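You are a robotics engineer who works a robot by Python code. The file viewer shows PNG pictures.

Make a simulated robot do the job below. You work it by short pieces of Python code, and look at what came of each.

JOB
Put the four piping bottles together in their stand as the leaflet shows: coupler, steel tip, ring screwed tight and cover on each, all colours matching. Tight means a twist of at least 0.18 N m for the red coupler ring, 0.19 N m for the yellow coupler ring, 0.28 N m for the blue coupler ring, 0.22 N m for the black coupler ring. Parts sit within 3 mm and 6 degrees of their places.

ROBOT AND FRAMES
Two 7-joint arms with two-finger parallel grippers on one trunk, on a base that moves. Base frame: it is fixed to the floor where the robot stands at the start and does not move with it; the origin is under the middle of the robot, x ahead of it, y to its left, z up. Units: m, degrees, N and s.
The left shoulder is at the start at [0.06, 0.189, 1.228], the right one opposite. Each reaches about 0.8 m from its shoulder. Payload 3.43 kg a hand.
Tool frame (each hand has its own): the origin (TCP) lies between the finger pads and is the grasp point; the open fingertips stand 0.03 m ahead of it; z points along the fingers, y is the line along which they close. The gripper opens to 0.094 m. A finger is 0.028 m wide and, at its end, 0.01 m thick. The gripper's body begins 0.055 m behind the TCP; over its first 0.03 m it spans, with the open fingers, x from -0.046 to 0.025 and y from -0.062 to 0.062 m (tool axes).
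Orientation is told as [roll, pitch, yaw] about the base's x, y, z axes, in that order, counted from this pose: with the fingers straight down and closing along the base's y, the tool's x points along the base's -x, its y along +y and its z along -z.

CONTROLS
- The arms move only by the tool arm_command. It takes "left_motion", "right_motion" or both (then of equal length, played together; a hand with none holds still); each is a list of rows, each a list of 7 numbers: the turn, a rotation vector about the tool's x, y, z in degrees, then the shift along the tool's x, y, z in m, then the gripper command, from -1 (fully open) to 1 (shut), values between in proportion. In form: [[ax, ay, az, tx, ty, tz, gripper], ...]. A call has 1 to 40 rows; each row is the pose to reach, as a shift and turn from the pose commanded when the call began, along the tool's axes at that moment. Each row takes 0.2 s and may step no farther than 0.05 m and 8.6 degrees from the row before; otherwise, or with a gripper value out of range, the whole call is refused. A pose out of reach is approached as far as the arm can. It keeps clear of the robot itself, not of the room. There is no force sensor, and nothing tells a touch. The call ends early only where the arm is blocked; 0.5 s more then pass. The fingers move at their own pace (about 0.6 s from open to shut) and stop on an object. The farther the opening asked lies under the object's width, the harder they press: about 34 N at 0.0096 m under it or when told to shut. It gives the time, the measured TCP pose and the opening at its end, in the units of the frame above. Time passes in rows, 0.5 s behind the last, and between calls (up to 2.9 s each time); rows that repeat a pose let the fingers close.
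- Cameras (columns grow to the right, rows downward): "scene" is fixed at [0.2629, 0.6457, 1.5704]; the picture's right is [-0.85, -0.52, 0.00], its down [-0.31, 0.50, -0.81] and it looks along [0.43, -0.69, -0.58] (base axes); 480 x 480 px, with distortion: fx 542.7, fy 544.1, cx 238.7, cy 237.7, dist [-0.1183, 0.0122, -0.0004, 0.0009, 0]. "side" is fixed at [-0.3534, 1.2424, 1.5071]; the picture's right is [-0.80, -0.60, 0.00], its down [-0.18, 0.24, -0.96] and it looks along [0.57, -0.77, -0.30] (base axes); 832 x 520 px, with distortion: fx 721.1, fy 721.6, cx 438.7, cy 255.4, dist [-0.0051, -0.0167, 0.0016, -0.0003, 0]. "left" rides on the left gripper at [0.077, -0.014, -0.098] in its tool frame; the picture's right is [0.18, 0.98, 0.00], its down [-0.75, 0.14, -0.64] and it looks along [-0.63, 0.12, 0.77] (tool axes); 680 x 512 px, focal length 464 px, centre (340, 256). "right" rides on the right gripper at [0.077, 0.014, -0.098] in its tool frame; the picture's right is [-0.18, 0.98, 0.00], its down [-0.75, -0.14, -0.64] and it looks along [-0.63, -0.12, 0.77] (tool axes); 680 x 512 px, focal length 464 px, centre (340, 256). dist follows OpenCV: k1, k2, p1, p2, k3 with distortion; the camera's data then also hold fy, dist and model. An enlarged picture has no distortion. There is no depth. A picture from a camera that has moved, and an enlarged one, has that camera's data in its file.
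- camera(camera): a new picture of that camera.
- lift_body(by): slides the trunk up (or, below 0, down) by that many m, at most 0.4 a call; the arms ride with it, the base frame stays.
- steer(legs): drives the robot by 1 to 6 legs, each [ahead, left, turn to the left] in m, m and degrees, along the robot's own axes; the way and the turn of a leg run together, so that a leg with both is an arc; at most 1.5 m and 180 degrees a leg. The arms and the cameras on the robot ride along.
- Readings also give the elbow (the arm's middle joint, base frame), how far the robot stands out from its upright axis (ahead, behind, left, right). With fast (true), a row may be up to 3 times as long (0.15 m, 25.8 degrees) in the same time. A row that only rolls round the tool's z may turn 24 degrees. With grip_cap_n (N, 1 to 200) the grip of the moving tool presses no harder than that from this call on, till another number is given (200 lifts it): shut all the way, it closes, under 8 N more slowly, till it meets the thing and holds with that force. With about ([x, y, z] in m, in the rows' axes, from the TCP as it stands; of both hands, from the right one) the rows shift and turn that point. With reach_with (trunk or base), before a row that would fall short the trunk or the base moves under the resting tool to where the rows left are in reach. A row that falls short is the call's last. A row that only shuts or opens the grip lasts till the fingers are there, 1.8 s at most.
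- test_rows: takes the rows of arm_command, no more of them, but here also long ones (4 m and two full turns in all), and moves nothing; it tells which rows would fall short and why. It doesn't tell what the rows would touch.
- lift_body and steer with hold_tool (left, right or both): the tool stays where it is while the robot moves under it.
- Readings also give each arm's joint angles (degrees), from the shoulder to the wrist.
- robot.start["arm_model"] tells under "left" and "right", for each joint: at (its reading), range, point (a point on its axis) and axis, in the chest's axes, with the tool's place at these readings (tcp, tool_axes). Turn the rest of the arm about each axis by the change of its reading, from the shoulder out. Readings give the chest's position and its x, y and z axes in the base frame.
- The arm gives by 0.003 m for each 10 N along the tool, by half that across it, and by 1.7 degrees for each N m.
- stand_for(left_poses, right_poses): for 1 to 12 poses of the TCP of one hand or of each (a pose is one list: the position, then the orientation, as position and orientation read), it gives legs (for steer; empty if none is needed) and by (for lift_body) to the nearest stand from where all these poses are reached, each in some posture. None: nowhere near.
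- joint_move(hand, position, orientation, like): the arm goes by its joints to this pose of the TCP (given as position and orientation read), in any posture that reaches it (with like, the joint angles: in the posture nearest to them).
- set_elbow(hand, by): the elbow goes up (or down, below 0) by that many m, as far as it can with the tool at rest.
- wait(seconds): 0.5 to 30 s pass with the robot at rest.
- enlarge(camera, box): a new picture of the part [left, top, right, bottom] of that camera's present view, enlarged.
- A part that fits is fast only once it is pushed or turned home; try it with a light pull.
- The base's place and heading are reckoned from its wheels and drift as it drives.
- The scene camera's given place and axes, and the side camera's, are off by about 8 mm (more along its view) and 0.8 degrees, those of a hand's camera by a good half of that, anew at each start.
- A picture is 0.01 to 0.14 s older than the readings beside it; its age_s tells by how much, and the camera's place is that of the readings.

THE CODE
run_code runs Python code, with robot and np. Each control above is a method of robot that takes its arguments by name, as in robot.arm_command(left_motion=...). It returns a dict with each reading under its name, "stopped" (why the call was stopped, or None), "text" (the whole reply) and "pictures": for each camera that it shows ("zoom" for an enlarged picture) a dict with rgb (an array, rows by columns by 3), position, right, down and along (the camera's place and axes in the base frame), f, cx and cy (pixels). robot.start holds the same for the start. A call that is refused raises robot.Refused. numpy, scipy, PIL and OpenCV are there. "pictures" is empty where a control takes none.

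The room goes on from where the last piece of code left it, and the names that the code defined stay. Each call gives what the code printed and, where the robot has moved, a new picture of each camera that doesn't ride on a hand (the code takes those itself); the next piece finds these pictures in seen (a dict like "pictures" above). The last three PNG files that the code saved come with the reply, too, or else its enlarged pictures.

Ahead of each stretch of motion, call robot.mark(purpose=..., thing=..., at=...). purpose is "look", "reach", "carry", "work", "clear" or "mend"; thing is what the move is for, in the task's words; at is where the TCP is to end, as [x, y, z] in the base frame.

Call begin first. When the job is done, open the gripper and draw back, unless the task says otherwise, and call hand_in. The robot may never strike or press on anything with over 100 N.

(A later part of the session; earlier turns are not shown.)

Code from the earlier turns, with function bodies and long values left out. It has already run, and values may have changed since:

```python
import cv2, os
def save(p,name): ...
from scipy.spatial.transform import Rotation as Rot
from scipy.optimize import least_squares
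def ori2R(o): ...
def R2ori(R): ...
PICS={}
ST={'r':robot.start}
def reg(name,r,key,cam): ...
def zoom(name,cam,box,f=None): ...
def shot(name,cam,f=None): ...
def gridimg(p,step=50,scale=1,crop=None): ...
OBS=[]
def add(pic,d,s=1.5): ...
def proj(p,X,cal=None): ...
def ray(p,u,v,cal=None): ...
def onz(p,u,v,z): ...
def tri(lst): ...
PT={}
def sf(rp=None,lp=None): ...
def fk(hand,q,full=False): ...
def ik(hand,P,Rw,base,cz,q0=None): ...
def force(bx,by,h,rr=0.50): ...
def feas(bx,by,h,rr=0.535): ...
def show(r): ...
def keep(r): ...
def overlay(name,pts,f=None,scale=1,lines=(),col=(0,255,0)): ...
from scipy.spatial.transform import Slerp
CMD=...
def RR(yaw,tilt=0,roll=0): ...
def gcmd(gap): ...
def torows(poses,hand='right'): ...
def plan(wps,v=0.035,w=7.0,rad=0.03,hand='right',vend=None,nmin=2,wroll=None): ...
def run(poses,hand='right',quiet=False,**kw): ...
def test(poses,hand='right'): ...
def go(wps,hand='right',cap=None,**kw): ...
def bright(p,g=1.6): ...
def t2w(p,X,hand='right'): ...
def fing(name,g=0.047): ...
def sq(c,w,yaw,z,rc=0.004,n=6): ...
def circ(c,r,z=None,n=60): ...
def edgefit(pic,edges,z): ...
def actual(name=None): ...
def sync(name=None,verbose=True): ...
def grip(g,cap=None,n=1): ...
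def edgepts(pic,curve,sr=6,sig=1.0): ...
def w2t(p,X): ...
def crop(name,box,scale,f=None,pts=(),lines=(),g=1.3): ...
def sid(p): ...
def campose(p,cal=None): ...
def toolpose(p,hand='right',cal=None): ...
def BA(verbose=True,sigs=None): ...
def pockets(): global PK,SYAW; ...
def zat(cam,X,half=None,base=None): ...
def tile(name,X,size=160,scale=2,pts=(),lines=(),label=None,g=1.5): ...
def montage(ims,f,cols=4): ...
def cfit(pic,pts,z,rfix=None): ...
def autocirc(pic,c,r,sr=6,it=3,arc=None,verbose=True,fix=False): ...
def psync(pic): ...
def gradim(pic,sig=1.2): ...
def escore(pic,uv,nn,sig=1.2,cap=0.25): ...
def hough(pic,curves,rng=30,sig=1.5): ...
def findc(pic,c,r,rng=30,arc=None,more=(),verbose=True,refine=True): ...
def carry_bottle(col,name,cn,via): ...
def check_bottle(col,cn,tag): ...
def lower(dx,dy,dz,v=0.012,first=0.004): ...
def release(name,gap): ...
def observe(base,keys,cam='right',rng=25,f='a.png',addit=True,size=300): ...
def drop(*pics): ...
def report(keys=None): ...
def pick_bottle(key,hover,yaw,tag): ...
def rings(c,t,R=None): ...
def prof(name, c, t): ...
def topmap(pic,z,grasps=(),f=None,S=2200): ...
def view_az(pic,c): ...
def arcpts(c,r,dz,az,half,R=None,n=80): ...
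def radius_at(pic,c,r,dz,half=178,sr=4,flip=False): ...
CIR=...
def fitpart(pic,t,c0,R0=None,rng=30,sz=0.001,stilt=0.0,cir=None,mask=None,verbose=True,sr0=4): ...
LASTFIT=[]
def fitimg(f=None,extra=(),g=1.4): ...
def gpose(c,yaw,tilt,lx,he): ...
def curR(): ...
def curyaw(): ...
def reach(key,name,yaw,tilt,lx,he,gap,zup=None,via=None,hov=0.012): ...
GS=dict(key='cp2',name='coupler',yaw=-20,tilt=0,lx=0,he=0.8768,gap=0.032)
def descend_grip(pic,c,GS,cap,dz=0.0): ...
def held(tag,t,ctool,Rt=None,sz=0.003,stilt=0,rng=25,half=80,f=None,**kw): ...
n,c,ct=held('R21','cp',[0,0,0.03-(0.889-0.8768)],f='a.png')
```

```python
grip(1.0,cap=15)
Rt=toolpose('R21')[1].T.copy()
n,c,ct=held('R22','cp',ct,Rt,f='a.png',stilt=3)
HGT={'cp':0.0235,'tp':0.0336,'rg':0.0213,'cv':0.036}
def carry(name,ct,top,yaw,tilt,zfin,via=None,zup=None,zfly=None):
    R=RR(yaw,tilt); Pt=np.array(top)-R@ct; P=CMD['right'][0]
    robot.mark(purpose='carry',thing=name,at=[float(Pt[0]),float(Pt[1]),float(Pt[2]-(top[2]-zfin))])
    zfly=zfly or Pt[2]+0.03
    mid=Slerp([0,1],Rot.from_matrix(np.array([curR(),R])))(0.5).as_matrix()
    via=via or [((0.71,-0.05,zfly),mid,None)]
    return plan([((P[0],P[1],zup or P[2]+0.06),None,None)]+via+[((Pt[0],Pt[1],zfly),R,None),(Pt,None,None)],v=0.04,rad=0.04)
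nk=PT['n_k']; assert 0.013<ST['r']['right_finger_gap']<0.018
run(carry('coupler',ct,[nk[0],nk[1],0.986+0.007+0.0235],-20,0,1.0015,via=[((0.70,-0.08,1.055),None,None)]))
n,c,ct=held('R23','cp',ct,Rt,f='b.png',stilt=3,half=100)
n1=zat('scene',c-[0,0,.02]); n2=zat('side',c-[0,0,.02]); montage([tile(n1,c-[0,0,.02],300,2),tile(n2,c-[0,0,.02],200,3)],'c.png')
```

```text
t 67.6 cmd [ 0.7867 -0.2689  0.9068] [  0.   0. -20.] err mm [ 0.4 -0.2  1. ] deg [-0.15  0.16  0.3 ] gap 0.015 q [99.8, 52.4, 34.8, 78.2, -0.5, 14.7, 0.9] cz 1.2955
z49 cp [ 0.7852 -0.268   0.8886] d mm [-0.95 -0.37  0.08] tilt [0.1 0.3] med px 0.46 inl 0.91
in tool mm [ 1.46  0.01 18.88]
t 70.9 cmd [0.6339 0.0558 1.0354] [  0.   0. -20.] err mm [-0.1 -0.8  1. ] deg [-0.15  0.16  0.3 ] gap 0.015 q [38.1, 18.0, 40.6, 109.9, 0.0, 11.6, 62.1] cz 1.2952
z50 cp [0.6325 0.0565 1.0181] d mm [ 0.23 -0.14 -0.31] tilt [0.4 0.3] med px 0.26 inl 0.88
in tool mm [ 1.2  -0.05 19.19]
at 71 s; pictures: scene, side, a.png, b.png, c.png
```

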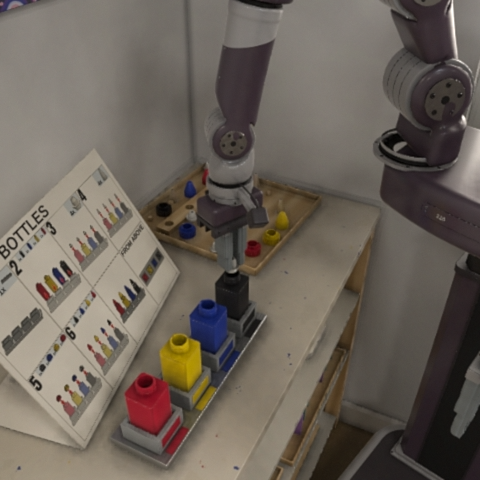

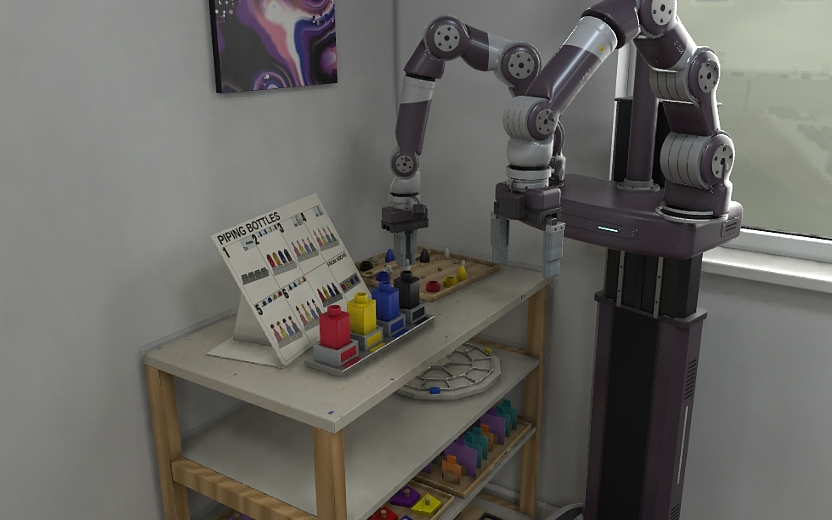

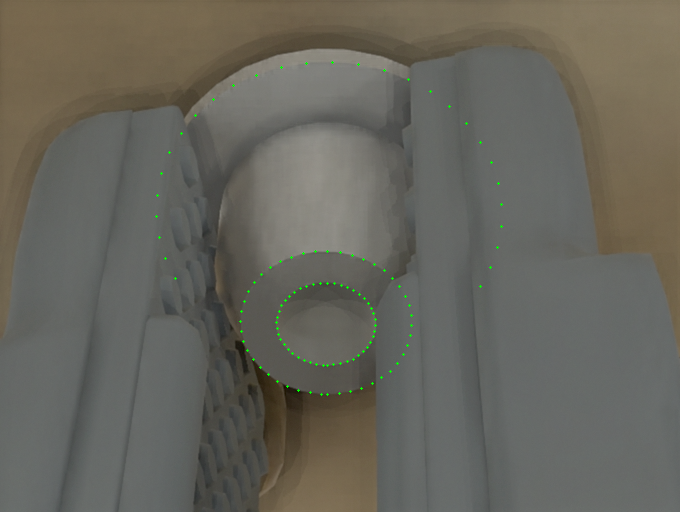

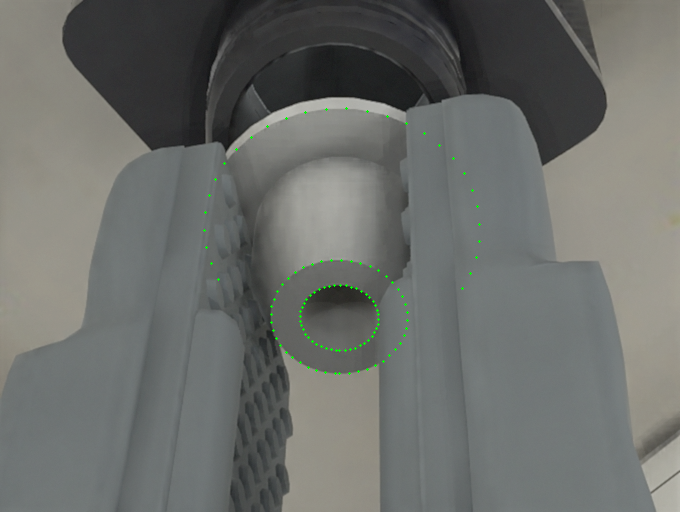

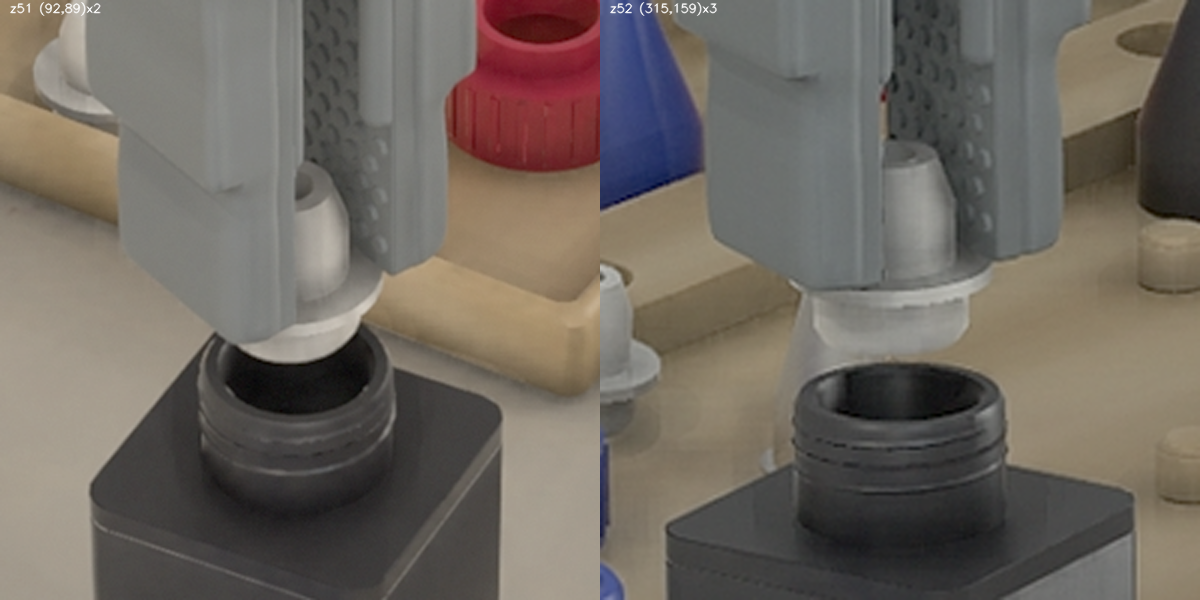

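```python
def hfit(pic,c,cir,rng,R=None):
    """2-D match of arcs facing the camera; gives the pixel of c"""
    az=view_az(pic,c); cvs=[arcpts(np.array(c),ci[0]/1000,ci[1]/1000,az+(ci[3] if len(ci)>3 else 0),ci[2],R,max(30,int(ci[2]/1.5))) for ci in cir]
    d,sc=hough(pic,cvs,rng,1.0); return proj(pic,np.array(c))+d,[proj(pic,cv)+d for cv in cvs],sc
def dots(pic,uvs,centre,size,scale,g=1.5):
    p=PICS[pic]; H,W=p['rgb'].shape[:2]; x0=int(np.clip(centre[0]-size/2,0,W-size)); y0=int(np.clip(centre[1]-size/2,0,H-size))
    im=crop(pic,[x0,y0,x0+size,y0+size],scale,g=g)
    for uv in uvs:
        for u,v in ((uv-[x0,y0]+.5)*scale-.5)[::3]: cv2.circle(im,(int(round(u)),int(round(v))),1,(0,255,0),-1)
    return im
NECK=[(10.85,0,55),(12.95,0,55)]
def align(nh,c,tgt,ctgt_h,ctgt_f,cpart_f,Rp=None,f='a.png',rngh=25,rngf=7,use=('scene','side'),sdepth=0.0004):
    """nh: hand picture in which the part's top was fitted at c; tgt: the reference point of the thing below"""
    ims=[]; obs=[]
    uvt,cv1,sc=hfit(nh,tgt,ctgt_h,rngh); ims.append(dots(nh,cv1,uvt,400,1.2)); obs.append((nh,'t',uvt,1.5))
    for cam in use:
        n=zat(cam,(c+tgt)/2); ut,cv1,s1=hfit(n,tgt,ctgt_f,rngf); up,cv2_,s2=hfit(n,c,cpart_f,rngf+3,Rp)
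        obs+=[(n,'t',ut,0.7),(n,'p',up,0.8)]
        sz=240 if cam=='scene' else 160; ims.append(dots(n,cv1+cv2_,(ut+up)/2+[0,10],sz,480/sz))
    o=campose(PICS[nh])[1]; los=(c-o)/np.linalg.norm(c-o)
    def un(x): return c+x[0:3]+los*x[3], tgt+x[4:7]
    def fn(x):
        Xp,Xt=un(x); r=[x[0:3]/0.0008,[x[3]/sdepth],x[4:7]/[0.001,0.001,0.0004],x[7:]/0.7]
        for n,w,uv,s in obs:
            X=Xp if w=='p' else Xt
            if n==nh: r.append((proj(n,X-x[0:3])-uv)/s)
            else: k=7+2*use.index(PICS[n]['cam']); r.append((proj(n,X)+x[k:k+2]-uv)/s)
        return np.concatenate(r)
    s=least_squares(fn,np.zeros(7+2*len(use)),x_scale=[1e-3]*7+[1]*(2*len(use))); Xp,Xt=un(s.x)
    th=onz(nh,*uvt,tgt[2]); print('hand only: part-target mm',((c-th)*1000).round(2))
    print('joint:     part-target mm',((Xp-Xt)*1000).round(2),'target',Xt.round(4),'stop',(s.x[:4]*1000).round(2),'res',s.fun[-2*len(obs):].round(1))
    if f: montage(ims,f)
    return Xp,Xt
CPF=[(13,-14,70,20),(13,-15.6,80),(9.3,-23.5,45)]
Xp,Xt=align(n,c,np.r_[nk[:2],0.986],NECK,[(10.85,0,110),(12.95,0,110)],CPF)
```

```text
hand only: part-target mm [ 0.35  1.12 32.11]
joint:     part-target mm [ 0.51  0.9  31.48] target [0.6336 0.056  0.9862] stop [ 1.46  0.5  -0.29  0.12] res [ 0.6  0.6  1.3  0.6  0.  -0.4 -0.2  0.2 -0.9 -0.3]
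at 71 s; pictures: a.png
```

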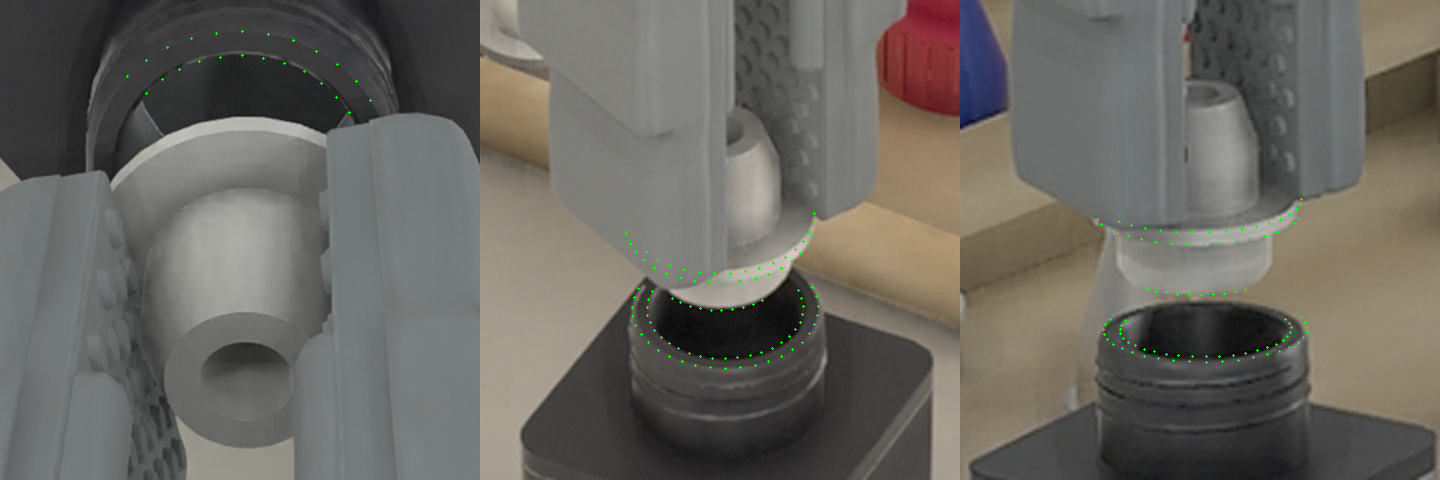

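```python
PT['n_k']=Xt.copy()
lower(-0.00045,-0.001,0.0175,v=0.006,first=0.003)
n,c,ct2=held('R24','cp',ct,Rt,stilt=3,half=100)
Xp,Xt=align(n,c,PT['n_k'],[(13.3,-3,50),(13.0,-16,55)],[(13.0,-16,80),(13.45,-5,70)],[(13,-14,70,20),(13,-15.6,80)])
```

```text
t 72.1 cmd [0.6334 0.0548 1.0179] [  0.   0. -20.] err mm [1.7 1.  2.9] deg [-0.09  0.03  0.3 ] gap 0.015 q [38.1, 20.5, 41.9, 108.4, -0.2, 9.2, 62.4] cz 1.2953
z55 cp [0.6327 0.0572 1.001 ] d mm [-0.08  0.03  0.18] tilt [0.2 0.2] med px 0.25 inl 0.85
in tool mm [ 1.29 -0.05 19.01]
hand only: part-target mm [-2.02  2.36 14.78]
joint:     part-target mm [-1.82  2.31 14.08] target [0.6352 0.0552 0.986 ] stop [ 0.64  0.35 -0.79  0.15] res [-0.5  1.5 -0.5  5.3  1.5 -4.7  1.3 -4.7 -2.   3.1]
at 72 s; pictures: scene, side, a.png
```

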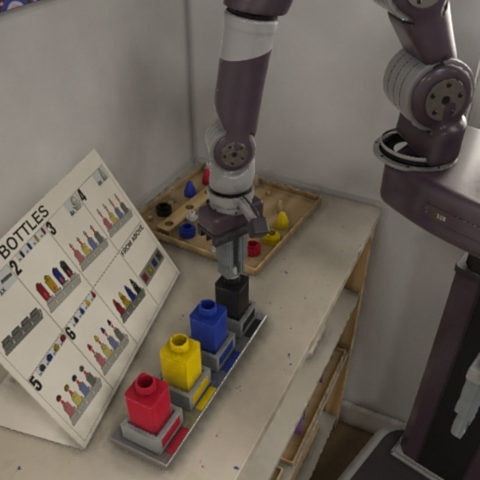

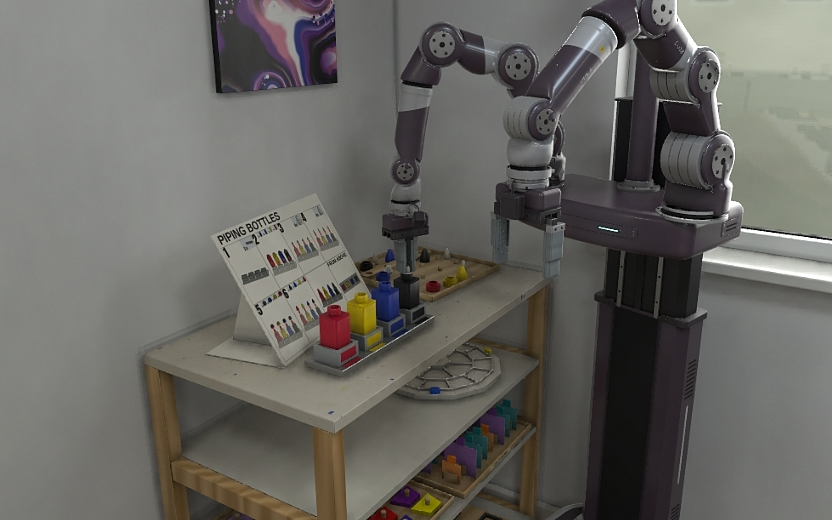

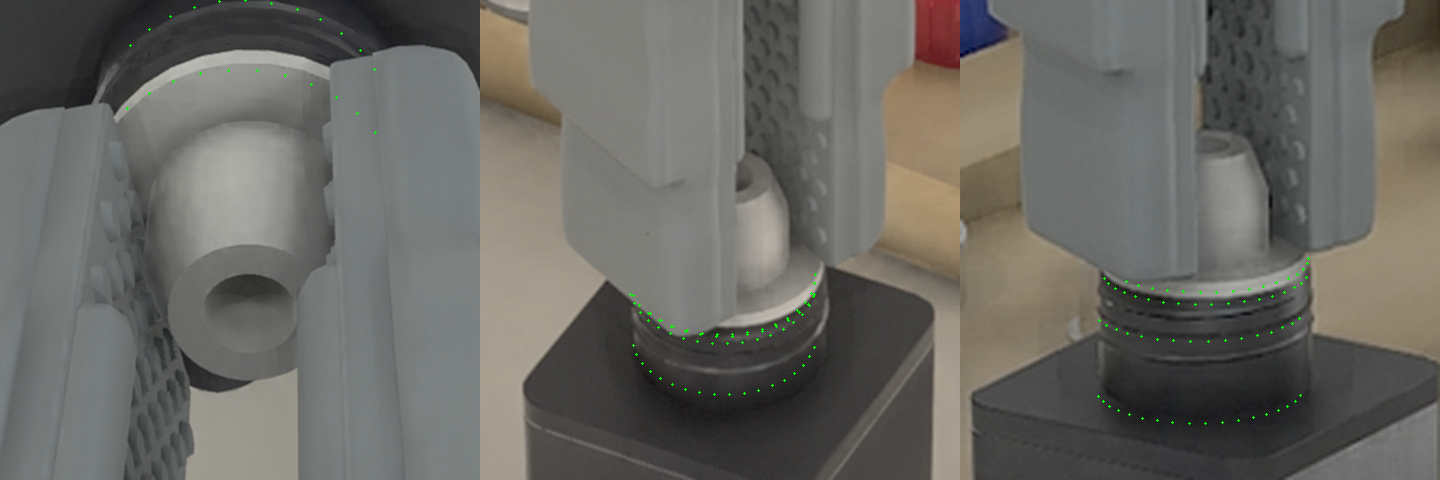

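```python
release('coupler',0.034)
GS=dict(key='cp3',name='coupler',yaw=0,tilt=0,lx=-0.003,he=0.8772,gap=0.029)
run(reach(**GS,zup=1.055,via=[((0.73,-0.07,1.04),RR(-12),None)]))
def hoverfit(tag,GS,f='a.png',half=85,**kw):
    actual(tag); k=GS['key']; t=k[:2]
    n=zat('right',PT[k]-[0,0,{'cp':.01,'tp':.018,'rg':.008,'cv':.02}[t]],half,tag); c=fitpart(n,t,PT[k],rng=30,sz=0.003,**kw); fitimg(f); return n,c
n,c=hoverfit('R25',GS,stilt=3); shot('tmp','right','b.png')
PT['c_k']=PT['n_k']+[0,0,0.0156]
n1=zat('scene',PT['c_k']); n2=zat('side',PT['c_k']); ck=fitpart(n1,'cp',PT['c_k'],rng=8,sz=0.0003,sr0=3)
montage([tile(n1,ck-[0,0,.015],240,2,lines=LASTFIT[1]),tile(n2,ck-[0,0,.015],160,3)],'c.png')
```

```text
t 72.7 cmd [0.6334 0.0548 1.0179] [  0.   0. -20.] err mm [-0.4  0.3 -0.4] deg [-0.09  0.03  0.3 ] gap 0.0344 q [38.0, 20.7, 42.2, 108.3, -0.4, 8.8, 62.7] cz 1.2951
t 76.0 cmd [ 0.8902 -0.1761  0.9314] [0. 0. 0.] err mm [ 0.9 -0.1  1.3] deg [-0.2  0.3  0.1] gap 0.0287 q [84.9, 61.4, 24.1, 62.8, -0.2, 32.0, -4.4] cz 1.2968
z58 cp [ 0.8927 -0.1751  0.8915] d mm [-0.5   0.99  2.14] tilt [ 0.6 -4. ] med px 0.49 inl 0.83
z59 cp [0.6335 0.0563 1.0018] d mm [-0.04  0.32  0.  ] tilt [0. 0.] med px 0.23 inl 0.86
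at 76 s; pictures: scene, side, a.png, b.png, c.png
```

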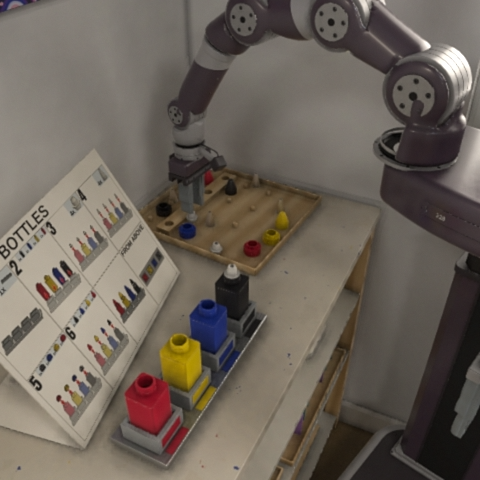

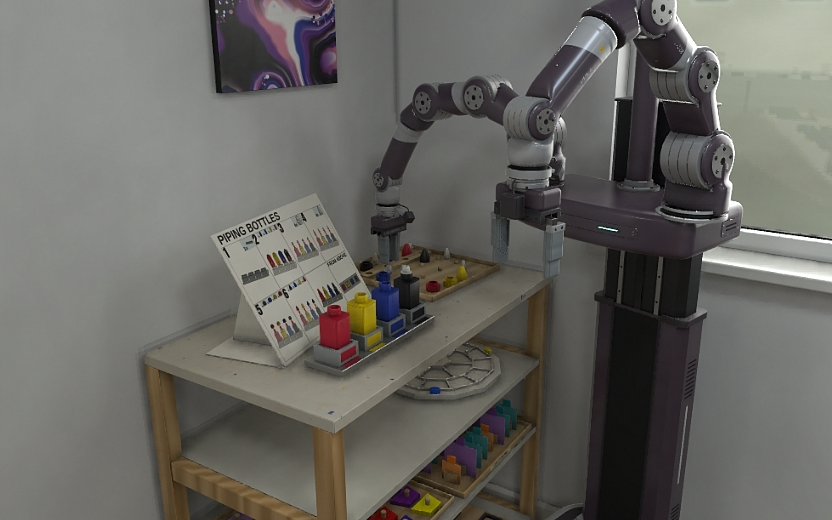

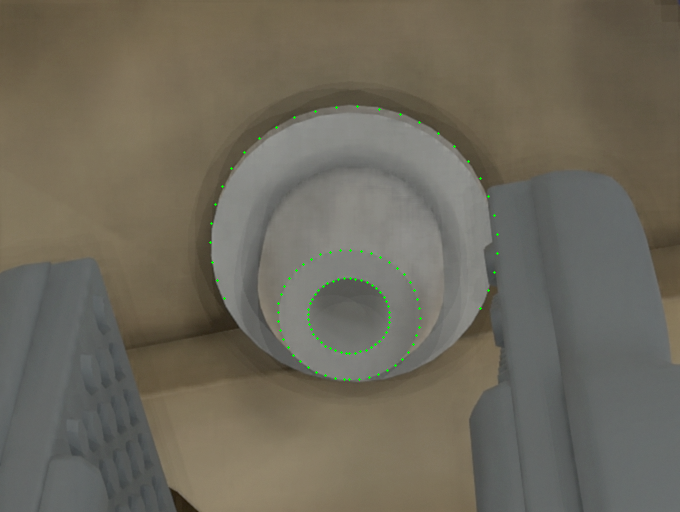

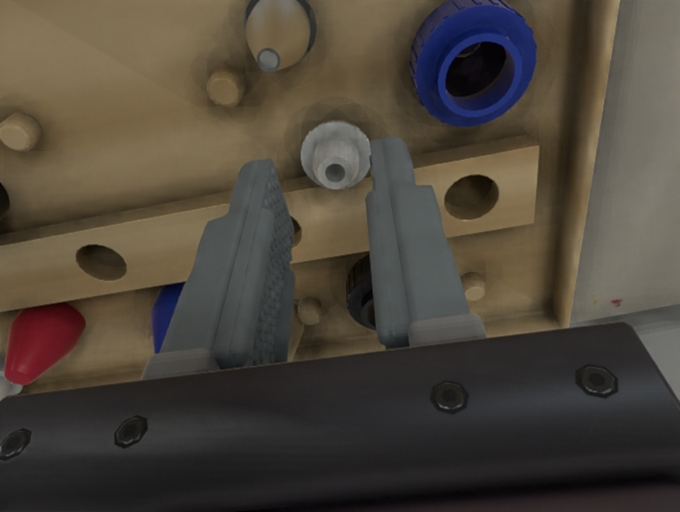

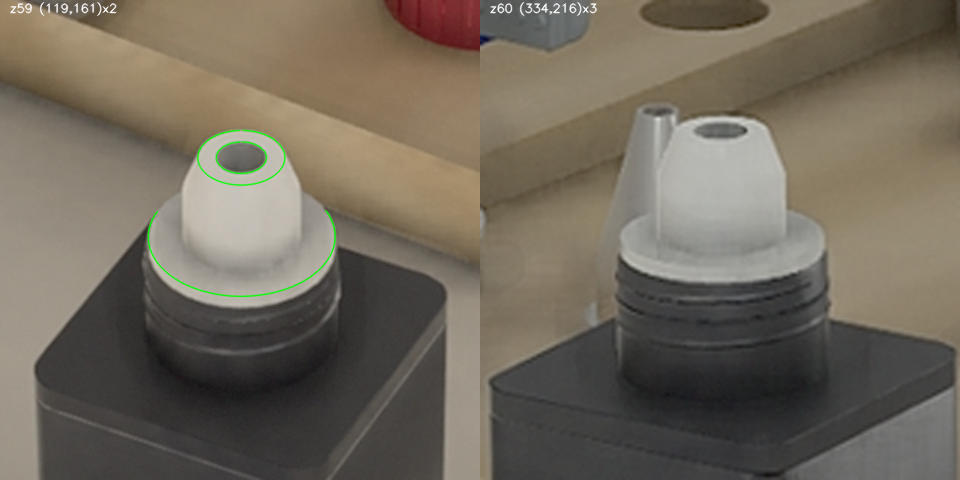

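```python
PT['c_k']=ck
for ty in (-6,-9,-12):
    R0=Rot.from_euler('y',ty,degrees=True).as_matrix()
    c=fitpart(n,'cp',PT['cp3'],R0,rng=30,sz=0.003,stilt=20,cir=[(3.45,0,178),(6.0,0,178),(13.0,-14,150)])
R0=Rot.from_euler('y',-9,degrees=True).as_matrix(); c=fitpart(n,'cp',PT['cp3'],R0,rng=30,sz=0.003,stilt=20,cir=[(3.45,0,178),(6.0,0,178),(13.0,-14,150)]); fitimg('a.png')
Rp=Rot.from_rotvec([*LASTFIT[2],0]).as_matrix()@R0; print('axis',Rp[:,2])
n1=zat('scene',PT['cp3']); n2=zat('side',PT['cp3'])
montage([tile(n1,PT['cp3']-[0,0,.01],120,4),tile(n2,PT['cp3']-[0,0,.01],120,4),tile(n1,PT['cp3']-[0,0,.01],120,4,lines=rings(PT['cp3'],'cp',Rp)),tile(n2,PT['cp3']-[0,0,.01],120,4,lines=rings(PT['cp3'],'cp',Rp))],'b.png')
```

```text
z58 cp [ 0.8936 -0.1753  0.8899] d mm [0.41 0.8  0.52] tilt [-0.   0.1] med px 0.26 inl 0.92
z58 cp [ 0.8936 -0.1753  0.8899] d mm [0.41 0.8  0.52] tilt [-0.   3.1] med px 0.27 inl 0.92
z58 cp [ 0.8939 -0.1754  0.8893] d mm [ 0.76  0.72 -0.1 ] tilt [1.  2.8] med px 0.44 inl 0.81
z58 cp [ 0.8936 -0.1753  0.8899] d mm [0.41 0.8  0.52] tilt [-0.   3.1] med px 0.27 inl 0.92
axis [-0.1029  0.0006  0.9947]
at 76 s; pictures: a.png, b.png
```

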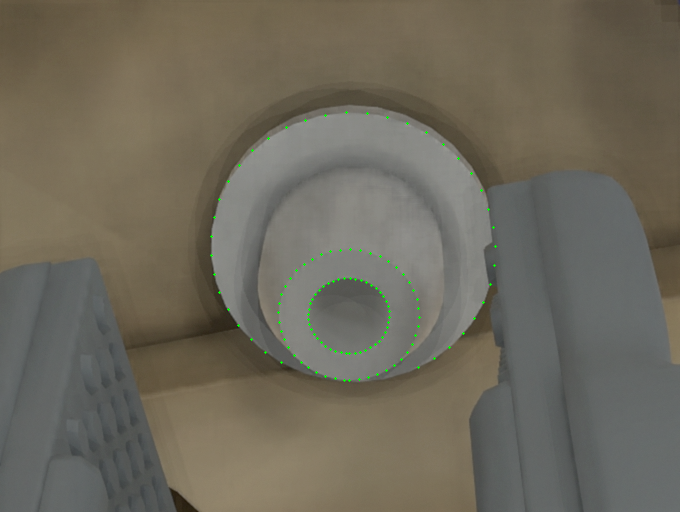

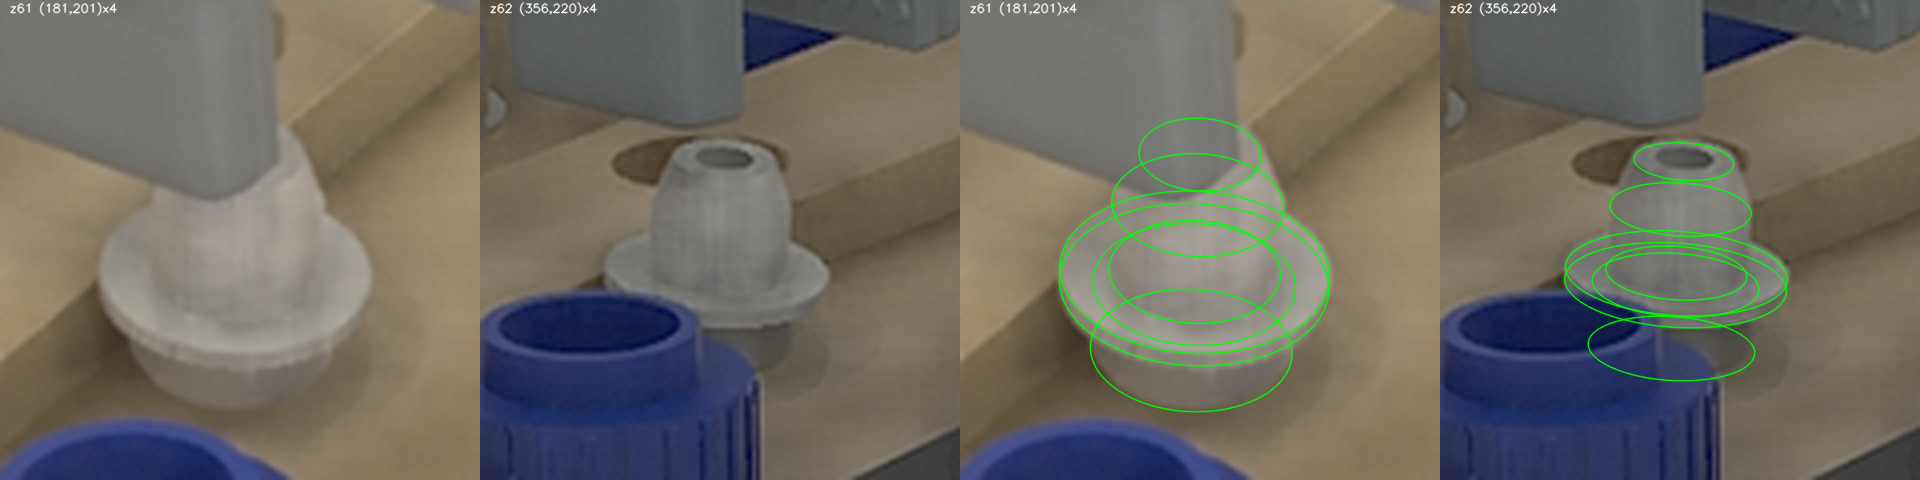

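```python
def descend_to(pic,c,cmap,R,ctool,first=0.008):
    Pg=c-R@np.array(ctool); Pa,Ra=toolpose(pic); d=Pg-Pa; print('move mm',(d*1000).round(2))
    Ptrue=Pa+(cmap-c); CMD['right'][0]=Ptrue.copy()
    ap=R[:,2]/-R[2,2] if abs(R[2,2])>0.99 else np.array([0,0,-1.])
    P1=Ptrue+d-ap*(-d[2]-first)
    go([(P1,R,None),(Ptrue+d,None,None)],v=0.014,rad=0.005)
for o_ in list(OBS):
    if o_[1]=='cp3': OBS.remove(o_)
descend_to(n,c,PT['cp3'],RR(0,5.9),[-0.002,0,0.018])
Rt=np.diag([-1.,1,-1])
n,c,ct=held('R26','cp',[-0.002,0,0.018],Rt,f='a.png',stilt=3)
assert abs(ct[1])<0.003 and 0.0165<ct[2]<0.0205
grip(1.0,cap=15)
CPH=[(3.45,0,178),(6.0,0,110,-70),(13.0,-14,40)]
n,c,ct=held('R27','cp',ct,Rt,f='b.png',stilt=3)
```

```text
move mm [ -2.32   1.46 -25.4 ]
t 77.5 cmd [ 0.8893 -0.1761  0.9071] [ 0.  -5.9  0. ] err mm [-1.3  0.1 -1.3] deg [0.  0.2 0. ] gap 0.0287 q [84.9, 61.3, 28.2, 64.7, 1.3, 20.1, -5.7] cz 1.2968
z63 cp [ 0.8925 -0.1756  0.8888] d mm [ 1.22 -0.57  0.67] tilt [-0.  -0.2] med px 0.27 inl 0.88
in tool mm [-3.28 -0.57 17.45]
t 78.4 cmd [ 0.8893 -0.1761  0.9071] [ 0.  -5.9  0. ] err mm [-1.4  0.2 -0.5] deg [-0.   0.1  0.1] gap 0.0234 q [85.0, 61.2, 28.1, 64.7, 1.5, 20.1, -6.0] cz 1.2968
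z64 cp [ 0.892  -0.1751  0.8898] d mm [-1.24  0.52  0.52] tilt [0.1 1.5] med px 0.29 inl 0.86
in tool mm [-2.1  -0.05 16.81]
at 78 s; pictures: scene, side, a.png, b.png
```

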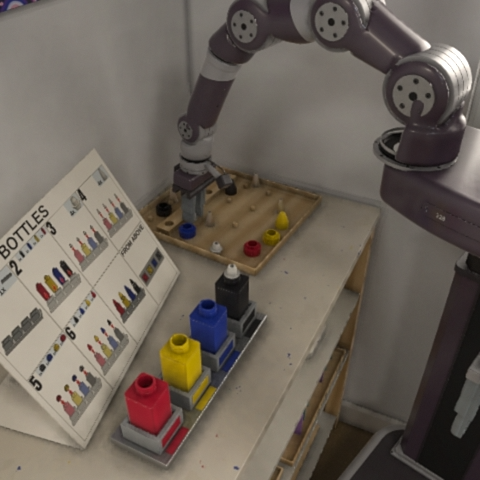

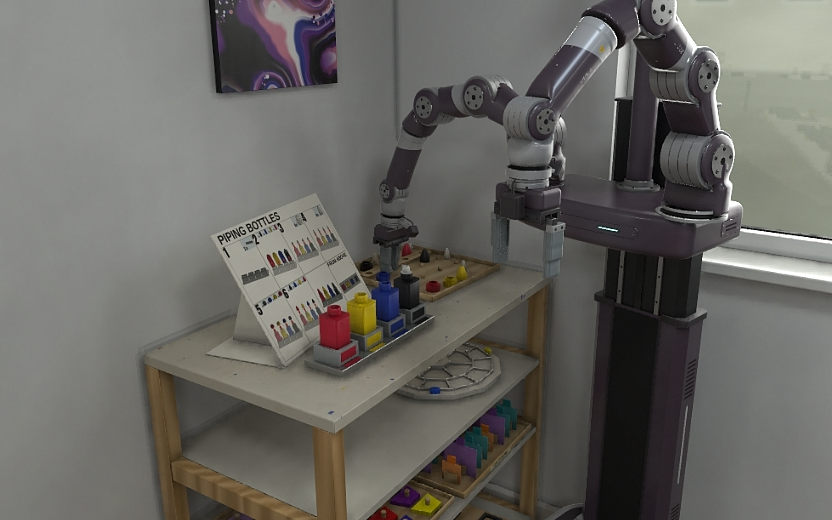

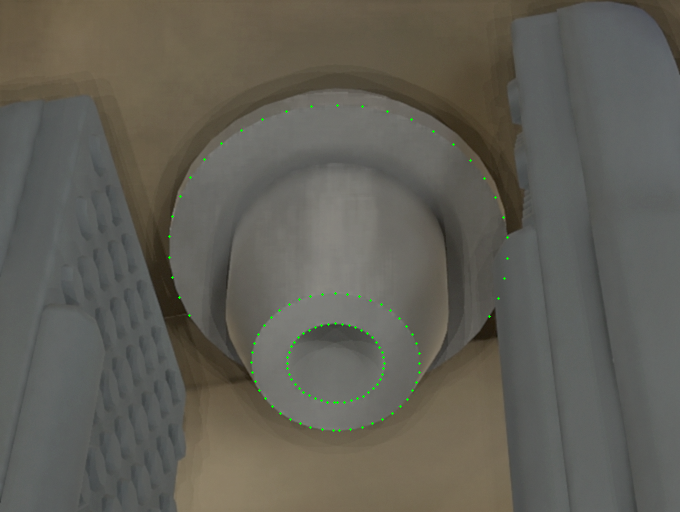

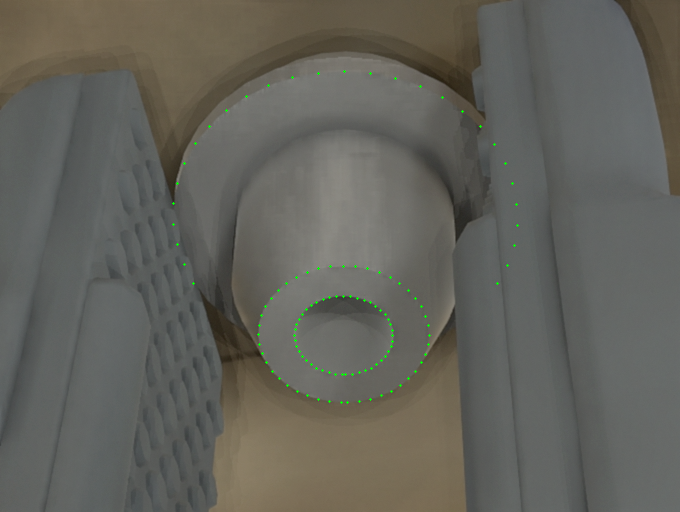

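```python
P,R,g=CMD['right']; Pn=P-R[:,2]*0.0022+R[:,0]*(-0.001)
robot.mark(purpose='mend',thing='coupler',at=[float(v) for v in Pn])
run([(P,R,gcmd(0.03)),((P+Pn)/2,R,gcmd(0.03)),(Pn,R,gcmd(0.03))])
n,c,ct=held('R28','cp',[-0.002,0,0.0195],Rt,f='a.png',stilt=3)
assert 0.0186<ct[2]<0.022
grip(1.0,cap=15)
n,c,ct=held('R29','cp',ct,Rt,f='b.png',stilt=3)
```

```text
t 79.8 cmd [ 0.8901 -0.1761  0.9094] [ 0.  -5.9  0. ] err mm [-2.4  0.9 -1. ] deg [-0.1   0.3   0.19] gap 0.0295 q [84.9, 61.1, 28.0, 64.7, 1.2, 20.5, -5.6] cz 1.2968
z65 cp [ 0.8934 -0.1747  0.8884] d mm [ 0.82 -0.05  0.14] tilt [-0.1  5.4] med px 0.29 inl 0.91
in tool mm [-2.83 -0.05 19.44]
t 81.0 cmd [ 0.8901 -0.1761  0.9094] [ 0.  -5.9  0. ] err mm [-1.9  0.7 -1. ] deg [-0.   0.3  0.3] gap 0.0147 q [84.9, 61.2, 28.0, 64.6, 1.3, 20.6, -5.8] cz 1.2968
z66 cp [ 0.895  -0.1752  0.8867] d mm [ 1.13 -0.32 -1.7 ] tilt [0.  3.9] med px 0.49 inl 0.8
in tool mm [-3.79 -0.37 21.24]
at 81 s; pictures: scene, side, a.png, b.png
```

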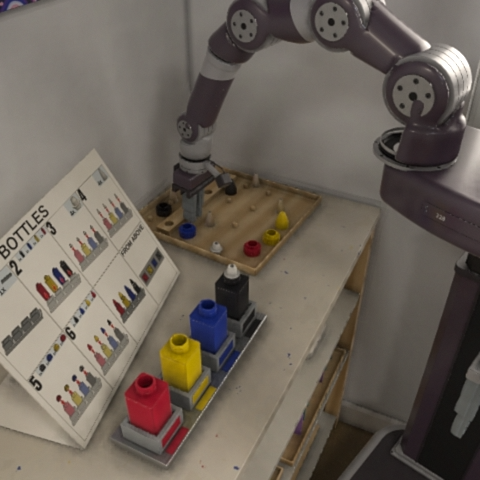

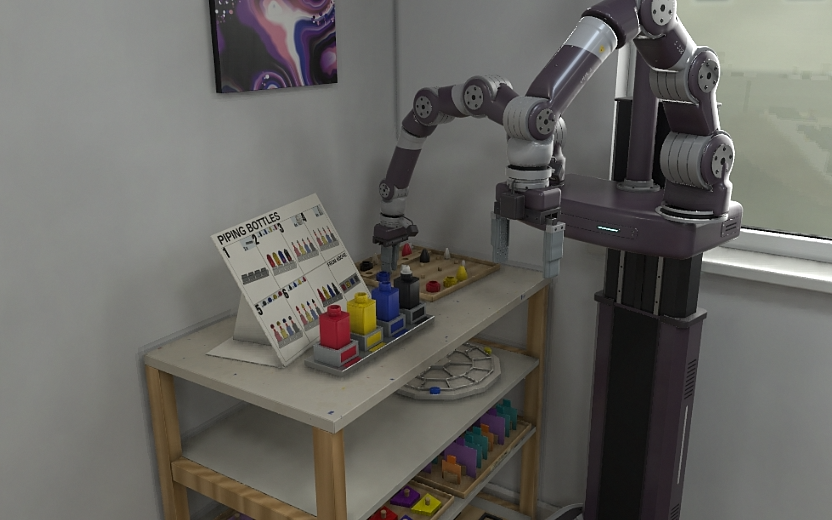

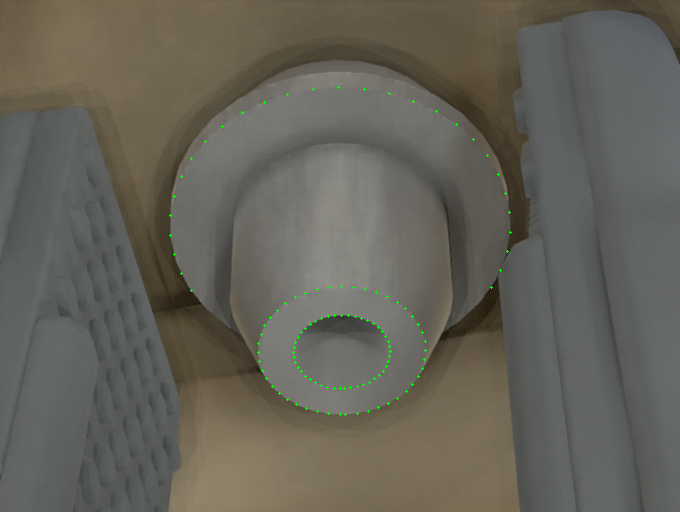

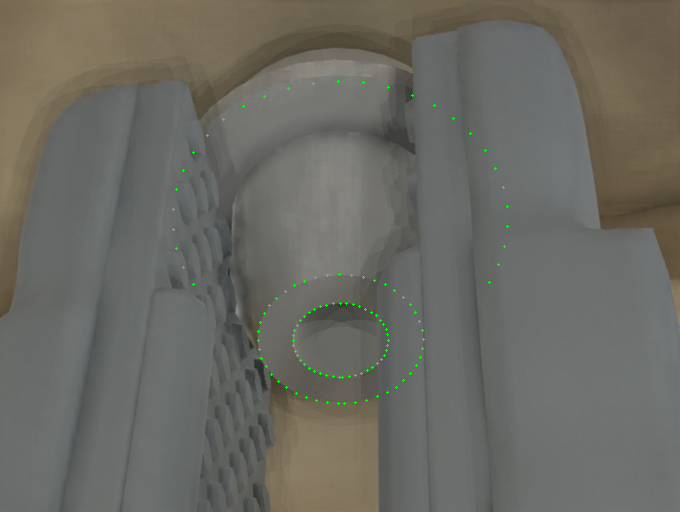

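```python
CPH=[(3.45,0,178),(6.0,0,115,-85),(13.0,-14,32,-8),(13.0,-15.6,32,-8)]
Rt=toolpose('R28')[1].T.copy()
n,c,ct=held('R29','cp',[-0.0028,0,0.0194],Rt,f='a.png',stilt=3,cir=CPH,sz=0.001)
Rp=Rot.from_rotvec([*LASTFIT[2],0]).as_matrix()@toolpose(n)[1]@Rt; Rt=toolpose(n)[1].T@Rp; tl=np.degrees(np.arctan2(-Rt[0,2],-Rt[2,2])); print('axis in tool',Rt[:,2],tl)
nb=PT['n_b']
run(carry('coupler',ct,[nb[0],nb[1],0.986+0.007+0.0235],30,abs(tl),1.0015,via=[((0.72,-0.02,1.075),RR(15,abs(tl)),None)],zfly=1.07))
n,c,ct=held('R30','cp',ct,Rt,f='b.png',stilt=3,half=100,cir=CPH,sz=0.001)
Rp=Rot.from_rotvec([*LASTFIT[2],0]).as_matrix()@toolpose(n)[1]@Rt; print('axis',Rp[:,2])
Xp,Xt=align(n,c,np.r_[nb[:2],0.986],NECK,[(10.85,0,110),(12.95,0,110)],[(13,-15.6,40,50),(9.0,-23.5,45,20)],Rp,f='c.png')
```

```text
z67 cp [ 0.8934 -0.1749  0.8885] d mm [-0.37 -0.05  0.07] tilt [-0.4  0.2] med px 0.47 inl 0.78
in tool mm [-2.44 -0.05 19.29]
axis in tool [-0.1008  0.0067 -0.9949] 5.782959066935619
t 84.6 cmd [0.62   0.1383 1.0354] [ 0.  -5.8 30. ] err mm [-1.4  3.5 -0.4] deg [0.2  0.44 0.04] gap 0.0147 q [24.4, 20.4, 41.9, 100.4, -10.5, 12.2, 36.4] cz 1.2954
z68 cp [0.623  0.1442 1.0151] d mm [-0.17 -0.    0.22] tilt [-0.5  0.5] med px 0.35 inl 0.74
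in tool mm [-2.31  0.04 19.06]
axis [0.0126 0.0131 0.9998]
hand only: part-target mm [-0.47  3.92 29.15]
joint:     part-target mm [-1.55  3.89 29.04] target [0.6224 0.1408 0.9862] stop [-1.69  0.64 -0.44 -0.76] res [-2.1  5.5  3.4  5.9 -5.5 -8.4  1.6 -0.6 -0.2  3.2]
at 85 s; pictures: scene, side, a.png, b.png, c.png
```

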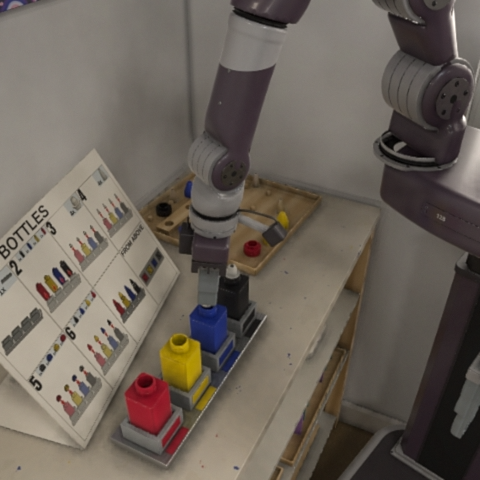

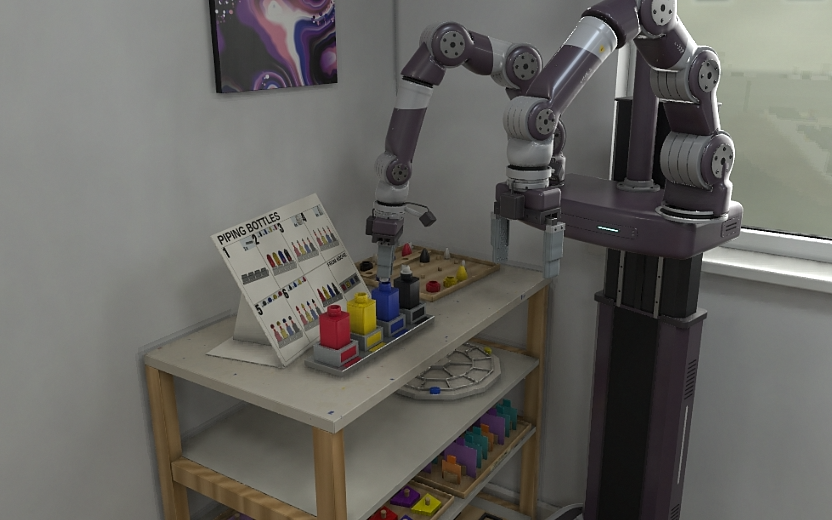

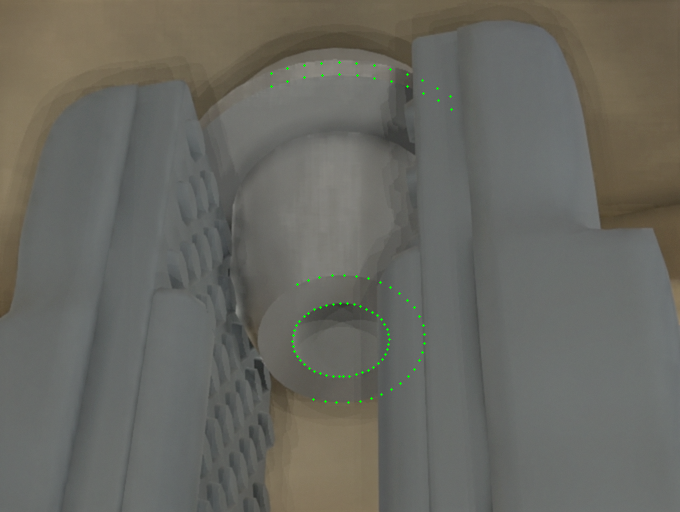

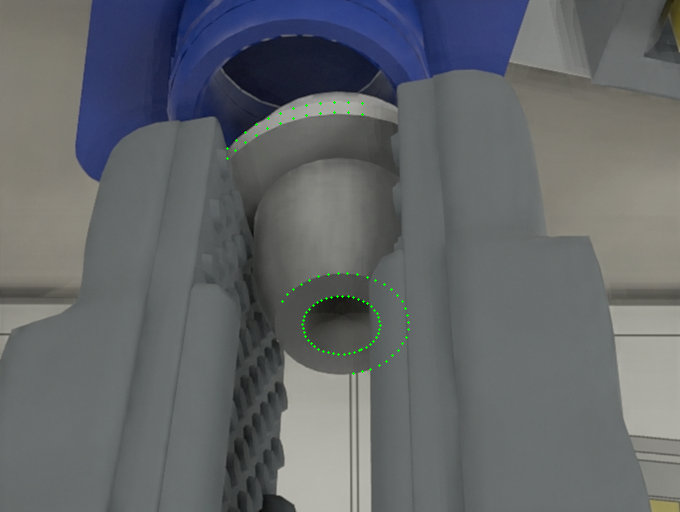

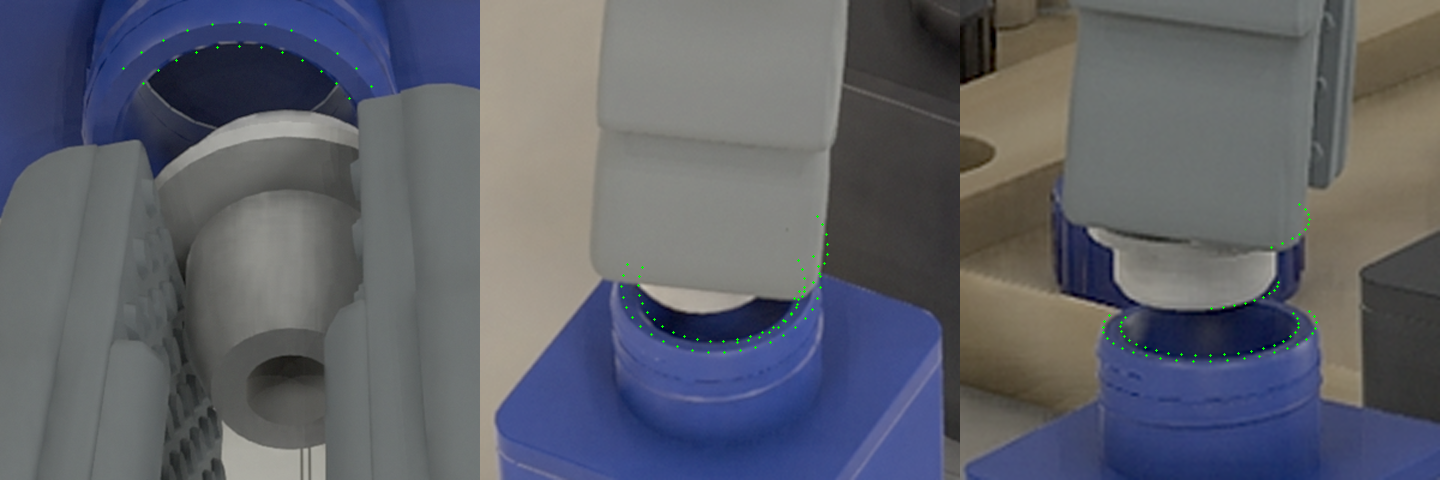

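```python
CPH=[(3.45,0,178),(6.0,0,115,85),(13.0,-14,32,8),(13.0,-15.6,32,8)]
def lower(dx,dy,dz,v=0.012,first=0.004):
    P,R,g=CMD['right']; P1=P+[dx,dy,-first]; P2=P1.copy(); P2[2]=P[2]-dz
    n=max(2,int(np.ceil((dz-first)/v))+1)
    rows=[(P+(P1-P)*0.7,R,g),(P1,R,g)]+[(P1+(P2-P1)*s,R,g) for s in np.sin(np.linspace(0,np.pi/2,n+1)[1:])**1.5]
    return run(rows)
lower(0.00085,-0.00365,0.0149,v=0.005,first=0.002)
n,c,ct2=held('R31','cp',ct,Rt,f='a.png',stilt=3,half=100,cir=CPH,sz=0.001)
n1=zat('scene',c); n2=zat('side',c); montage([tile(n1,c-[0,0,.015],240,2),tile(n2,c-[0,0,.015],160,3)],'c.png')
```

```text
t 85.9 cmd [0.6208 0.1346 1.0205] [ 0.  -5.8 30. ] err mm [-0.8  1.   0.5] deg [0.12 0.39 0.03] gap 0.0147 q [25.2, 21.9, 43.7, 99.5, -12.4, 10.0, 37.5] cz 1.2954
z71 cp [0.6247 0.1374 1.003 ] d mm [ 0.24  0.11 -0.32] tilt [0.1 0.3] med px 0.3 inl 0.77
in tool mm [-2.55  0.01 19.4 ]
at 86 s; pictures: scene, side, a.png, c.png
```

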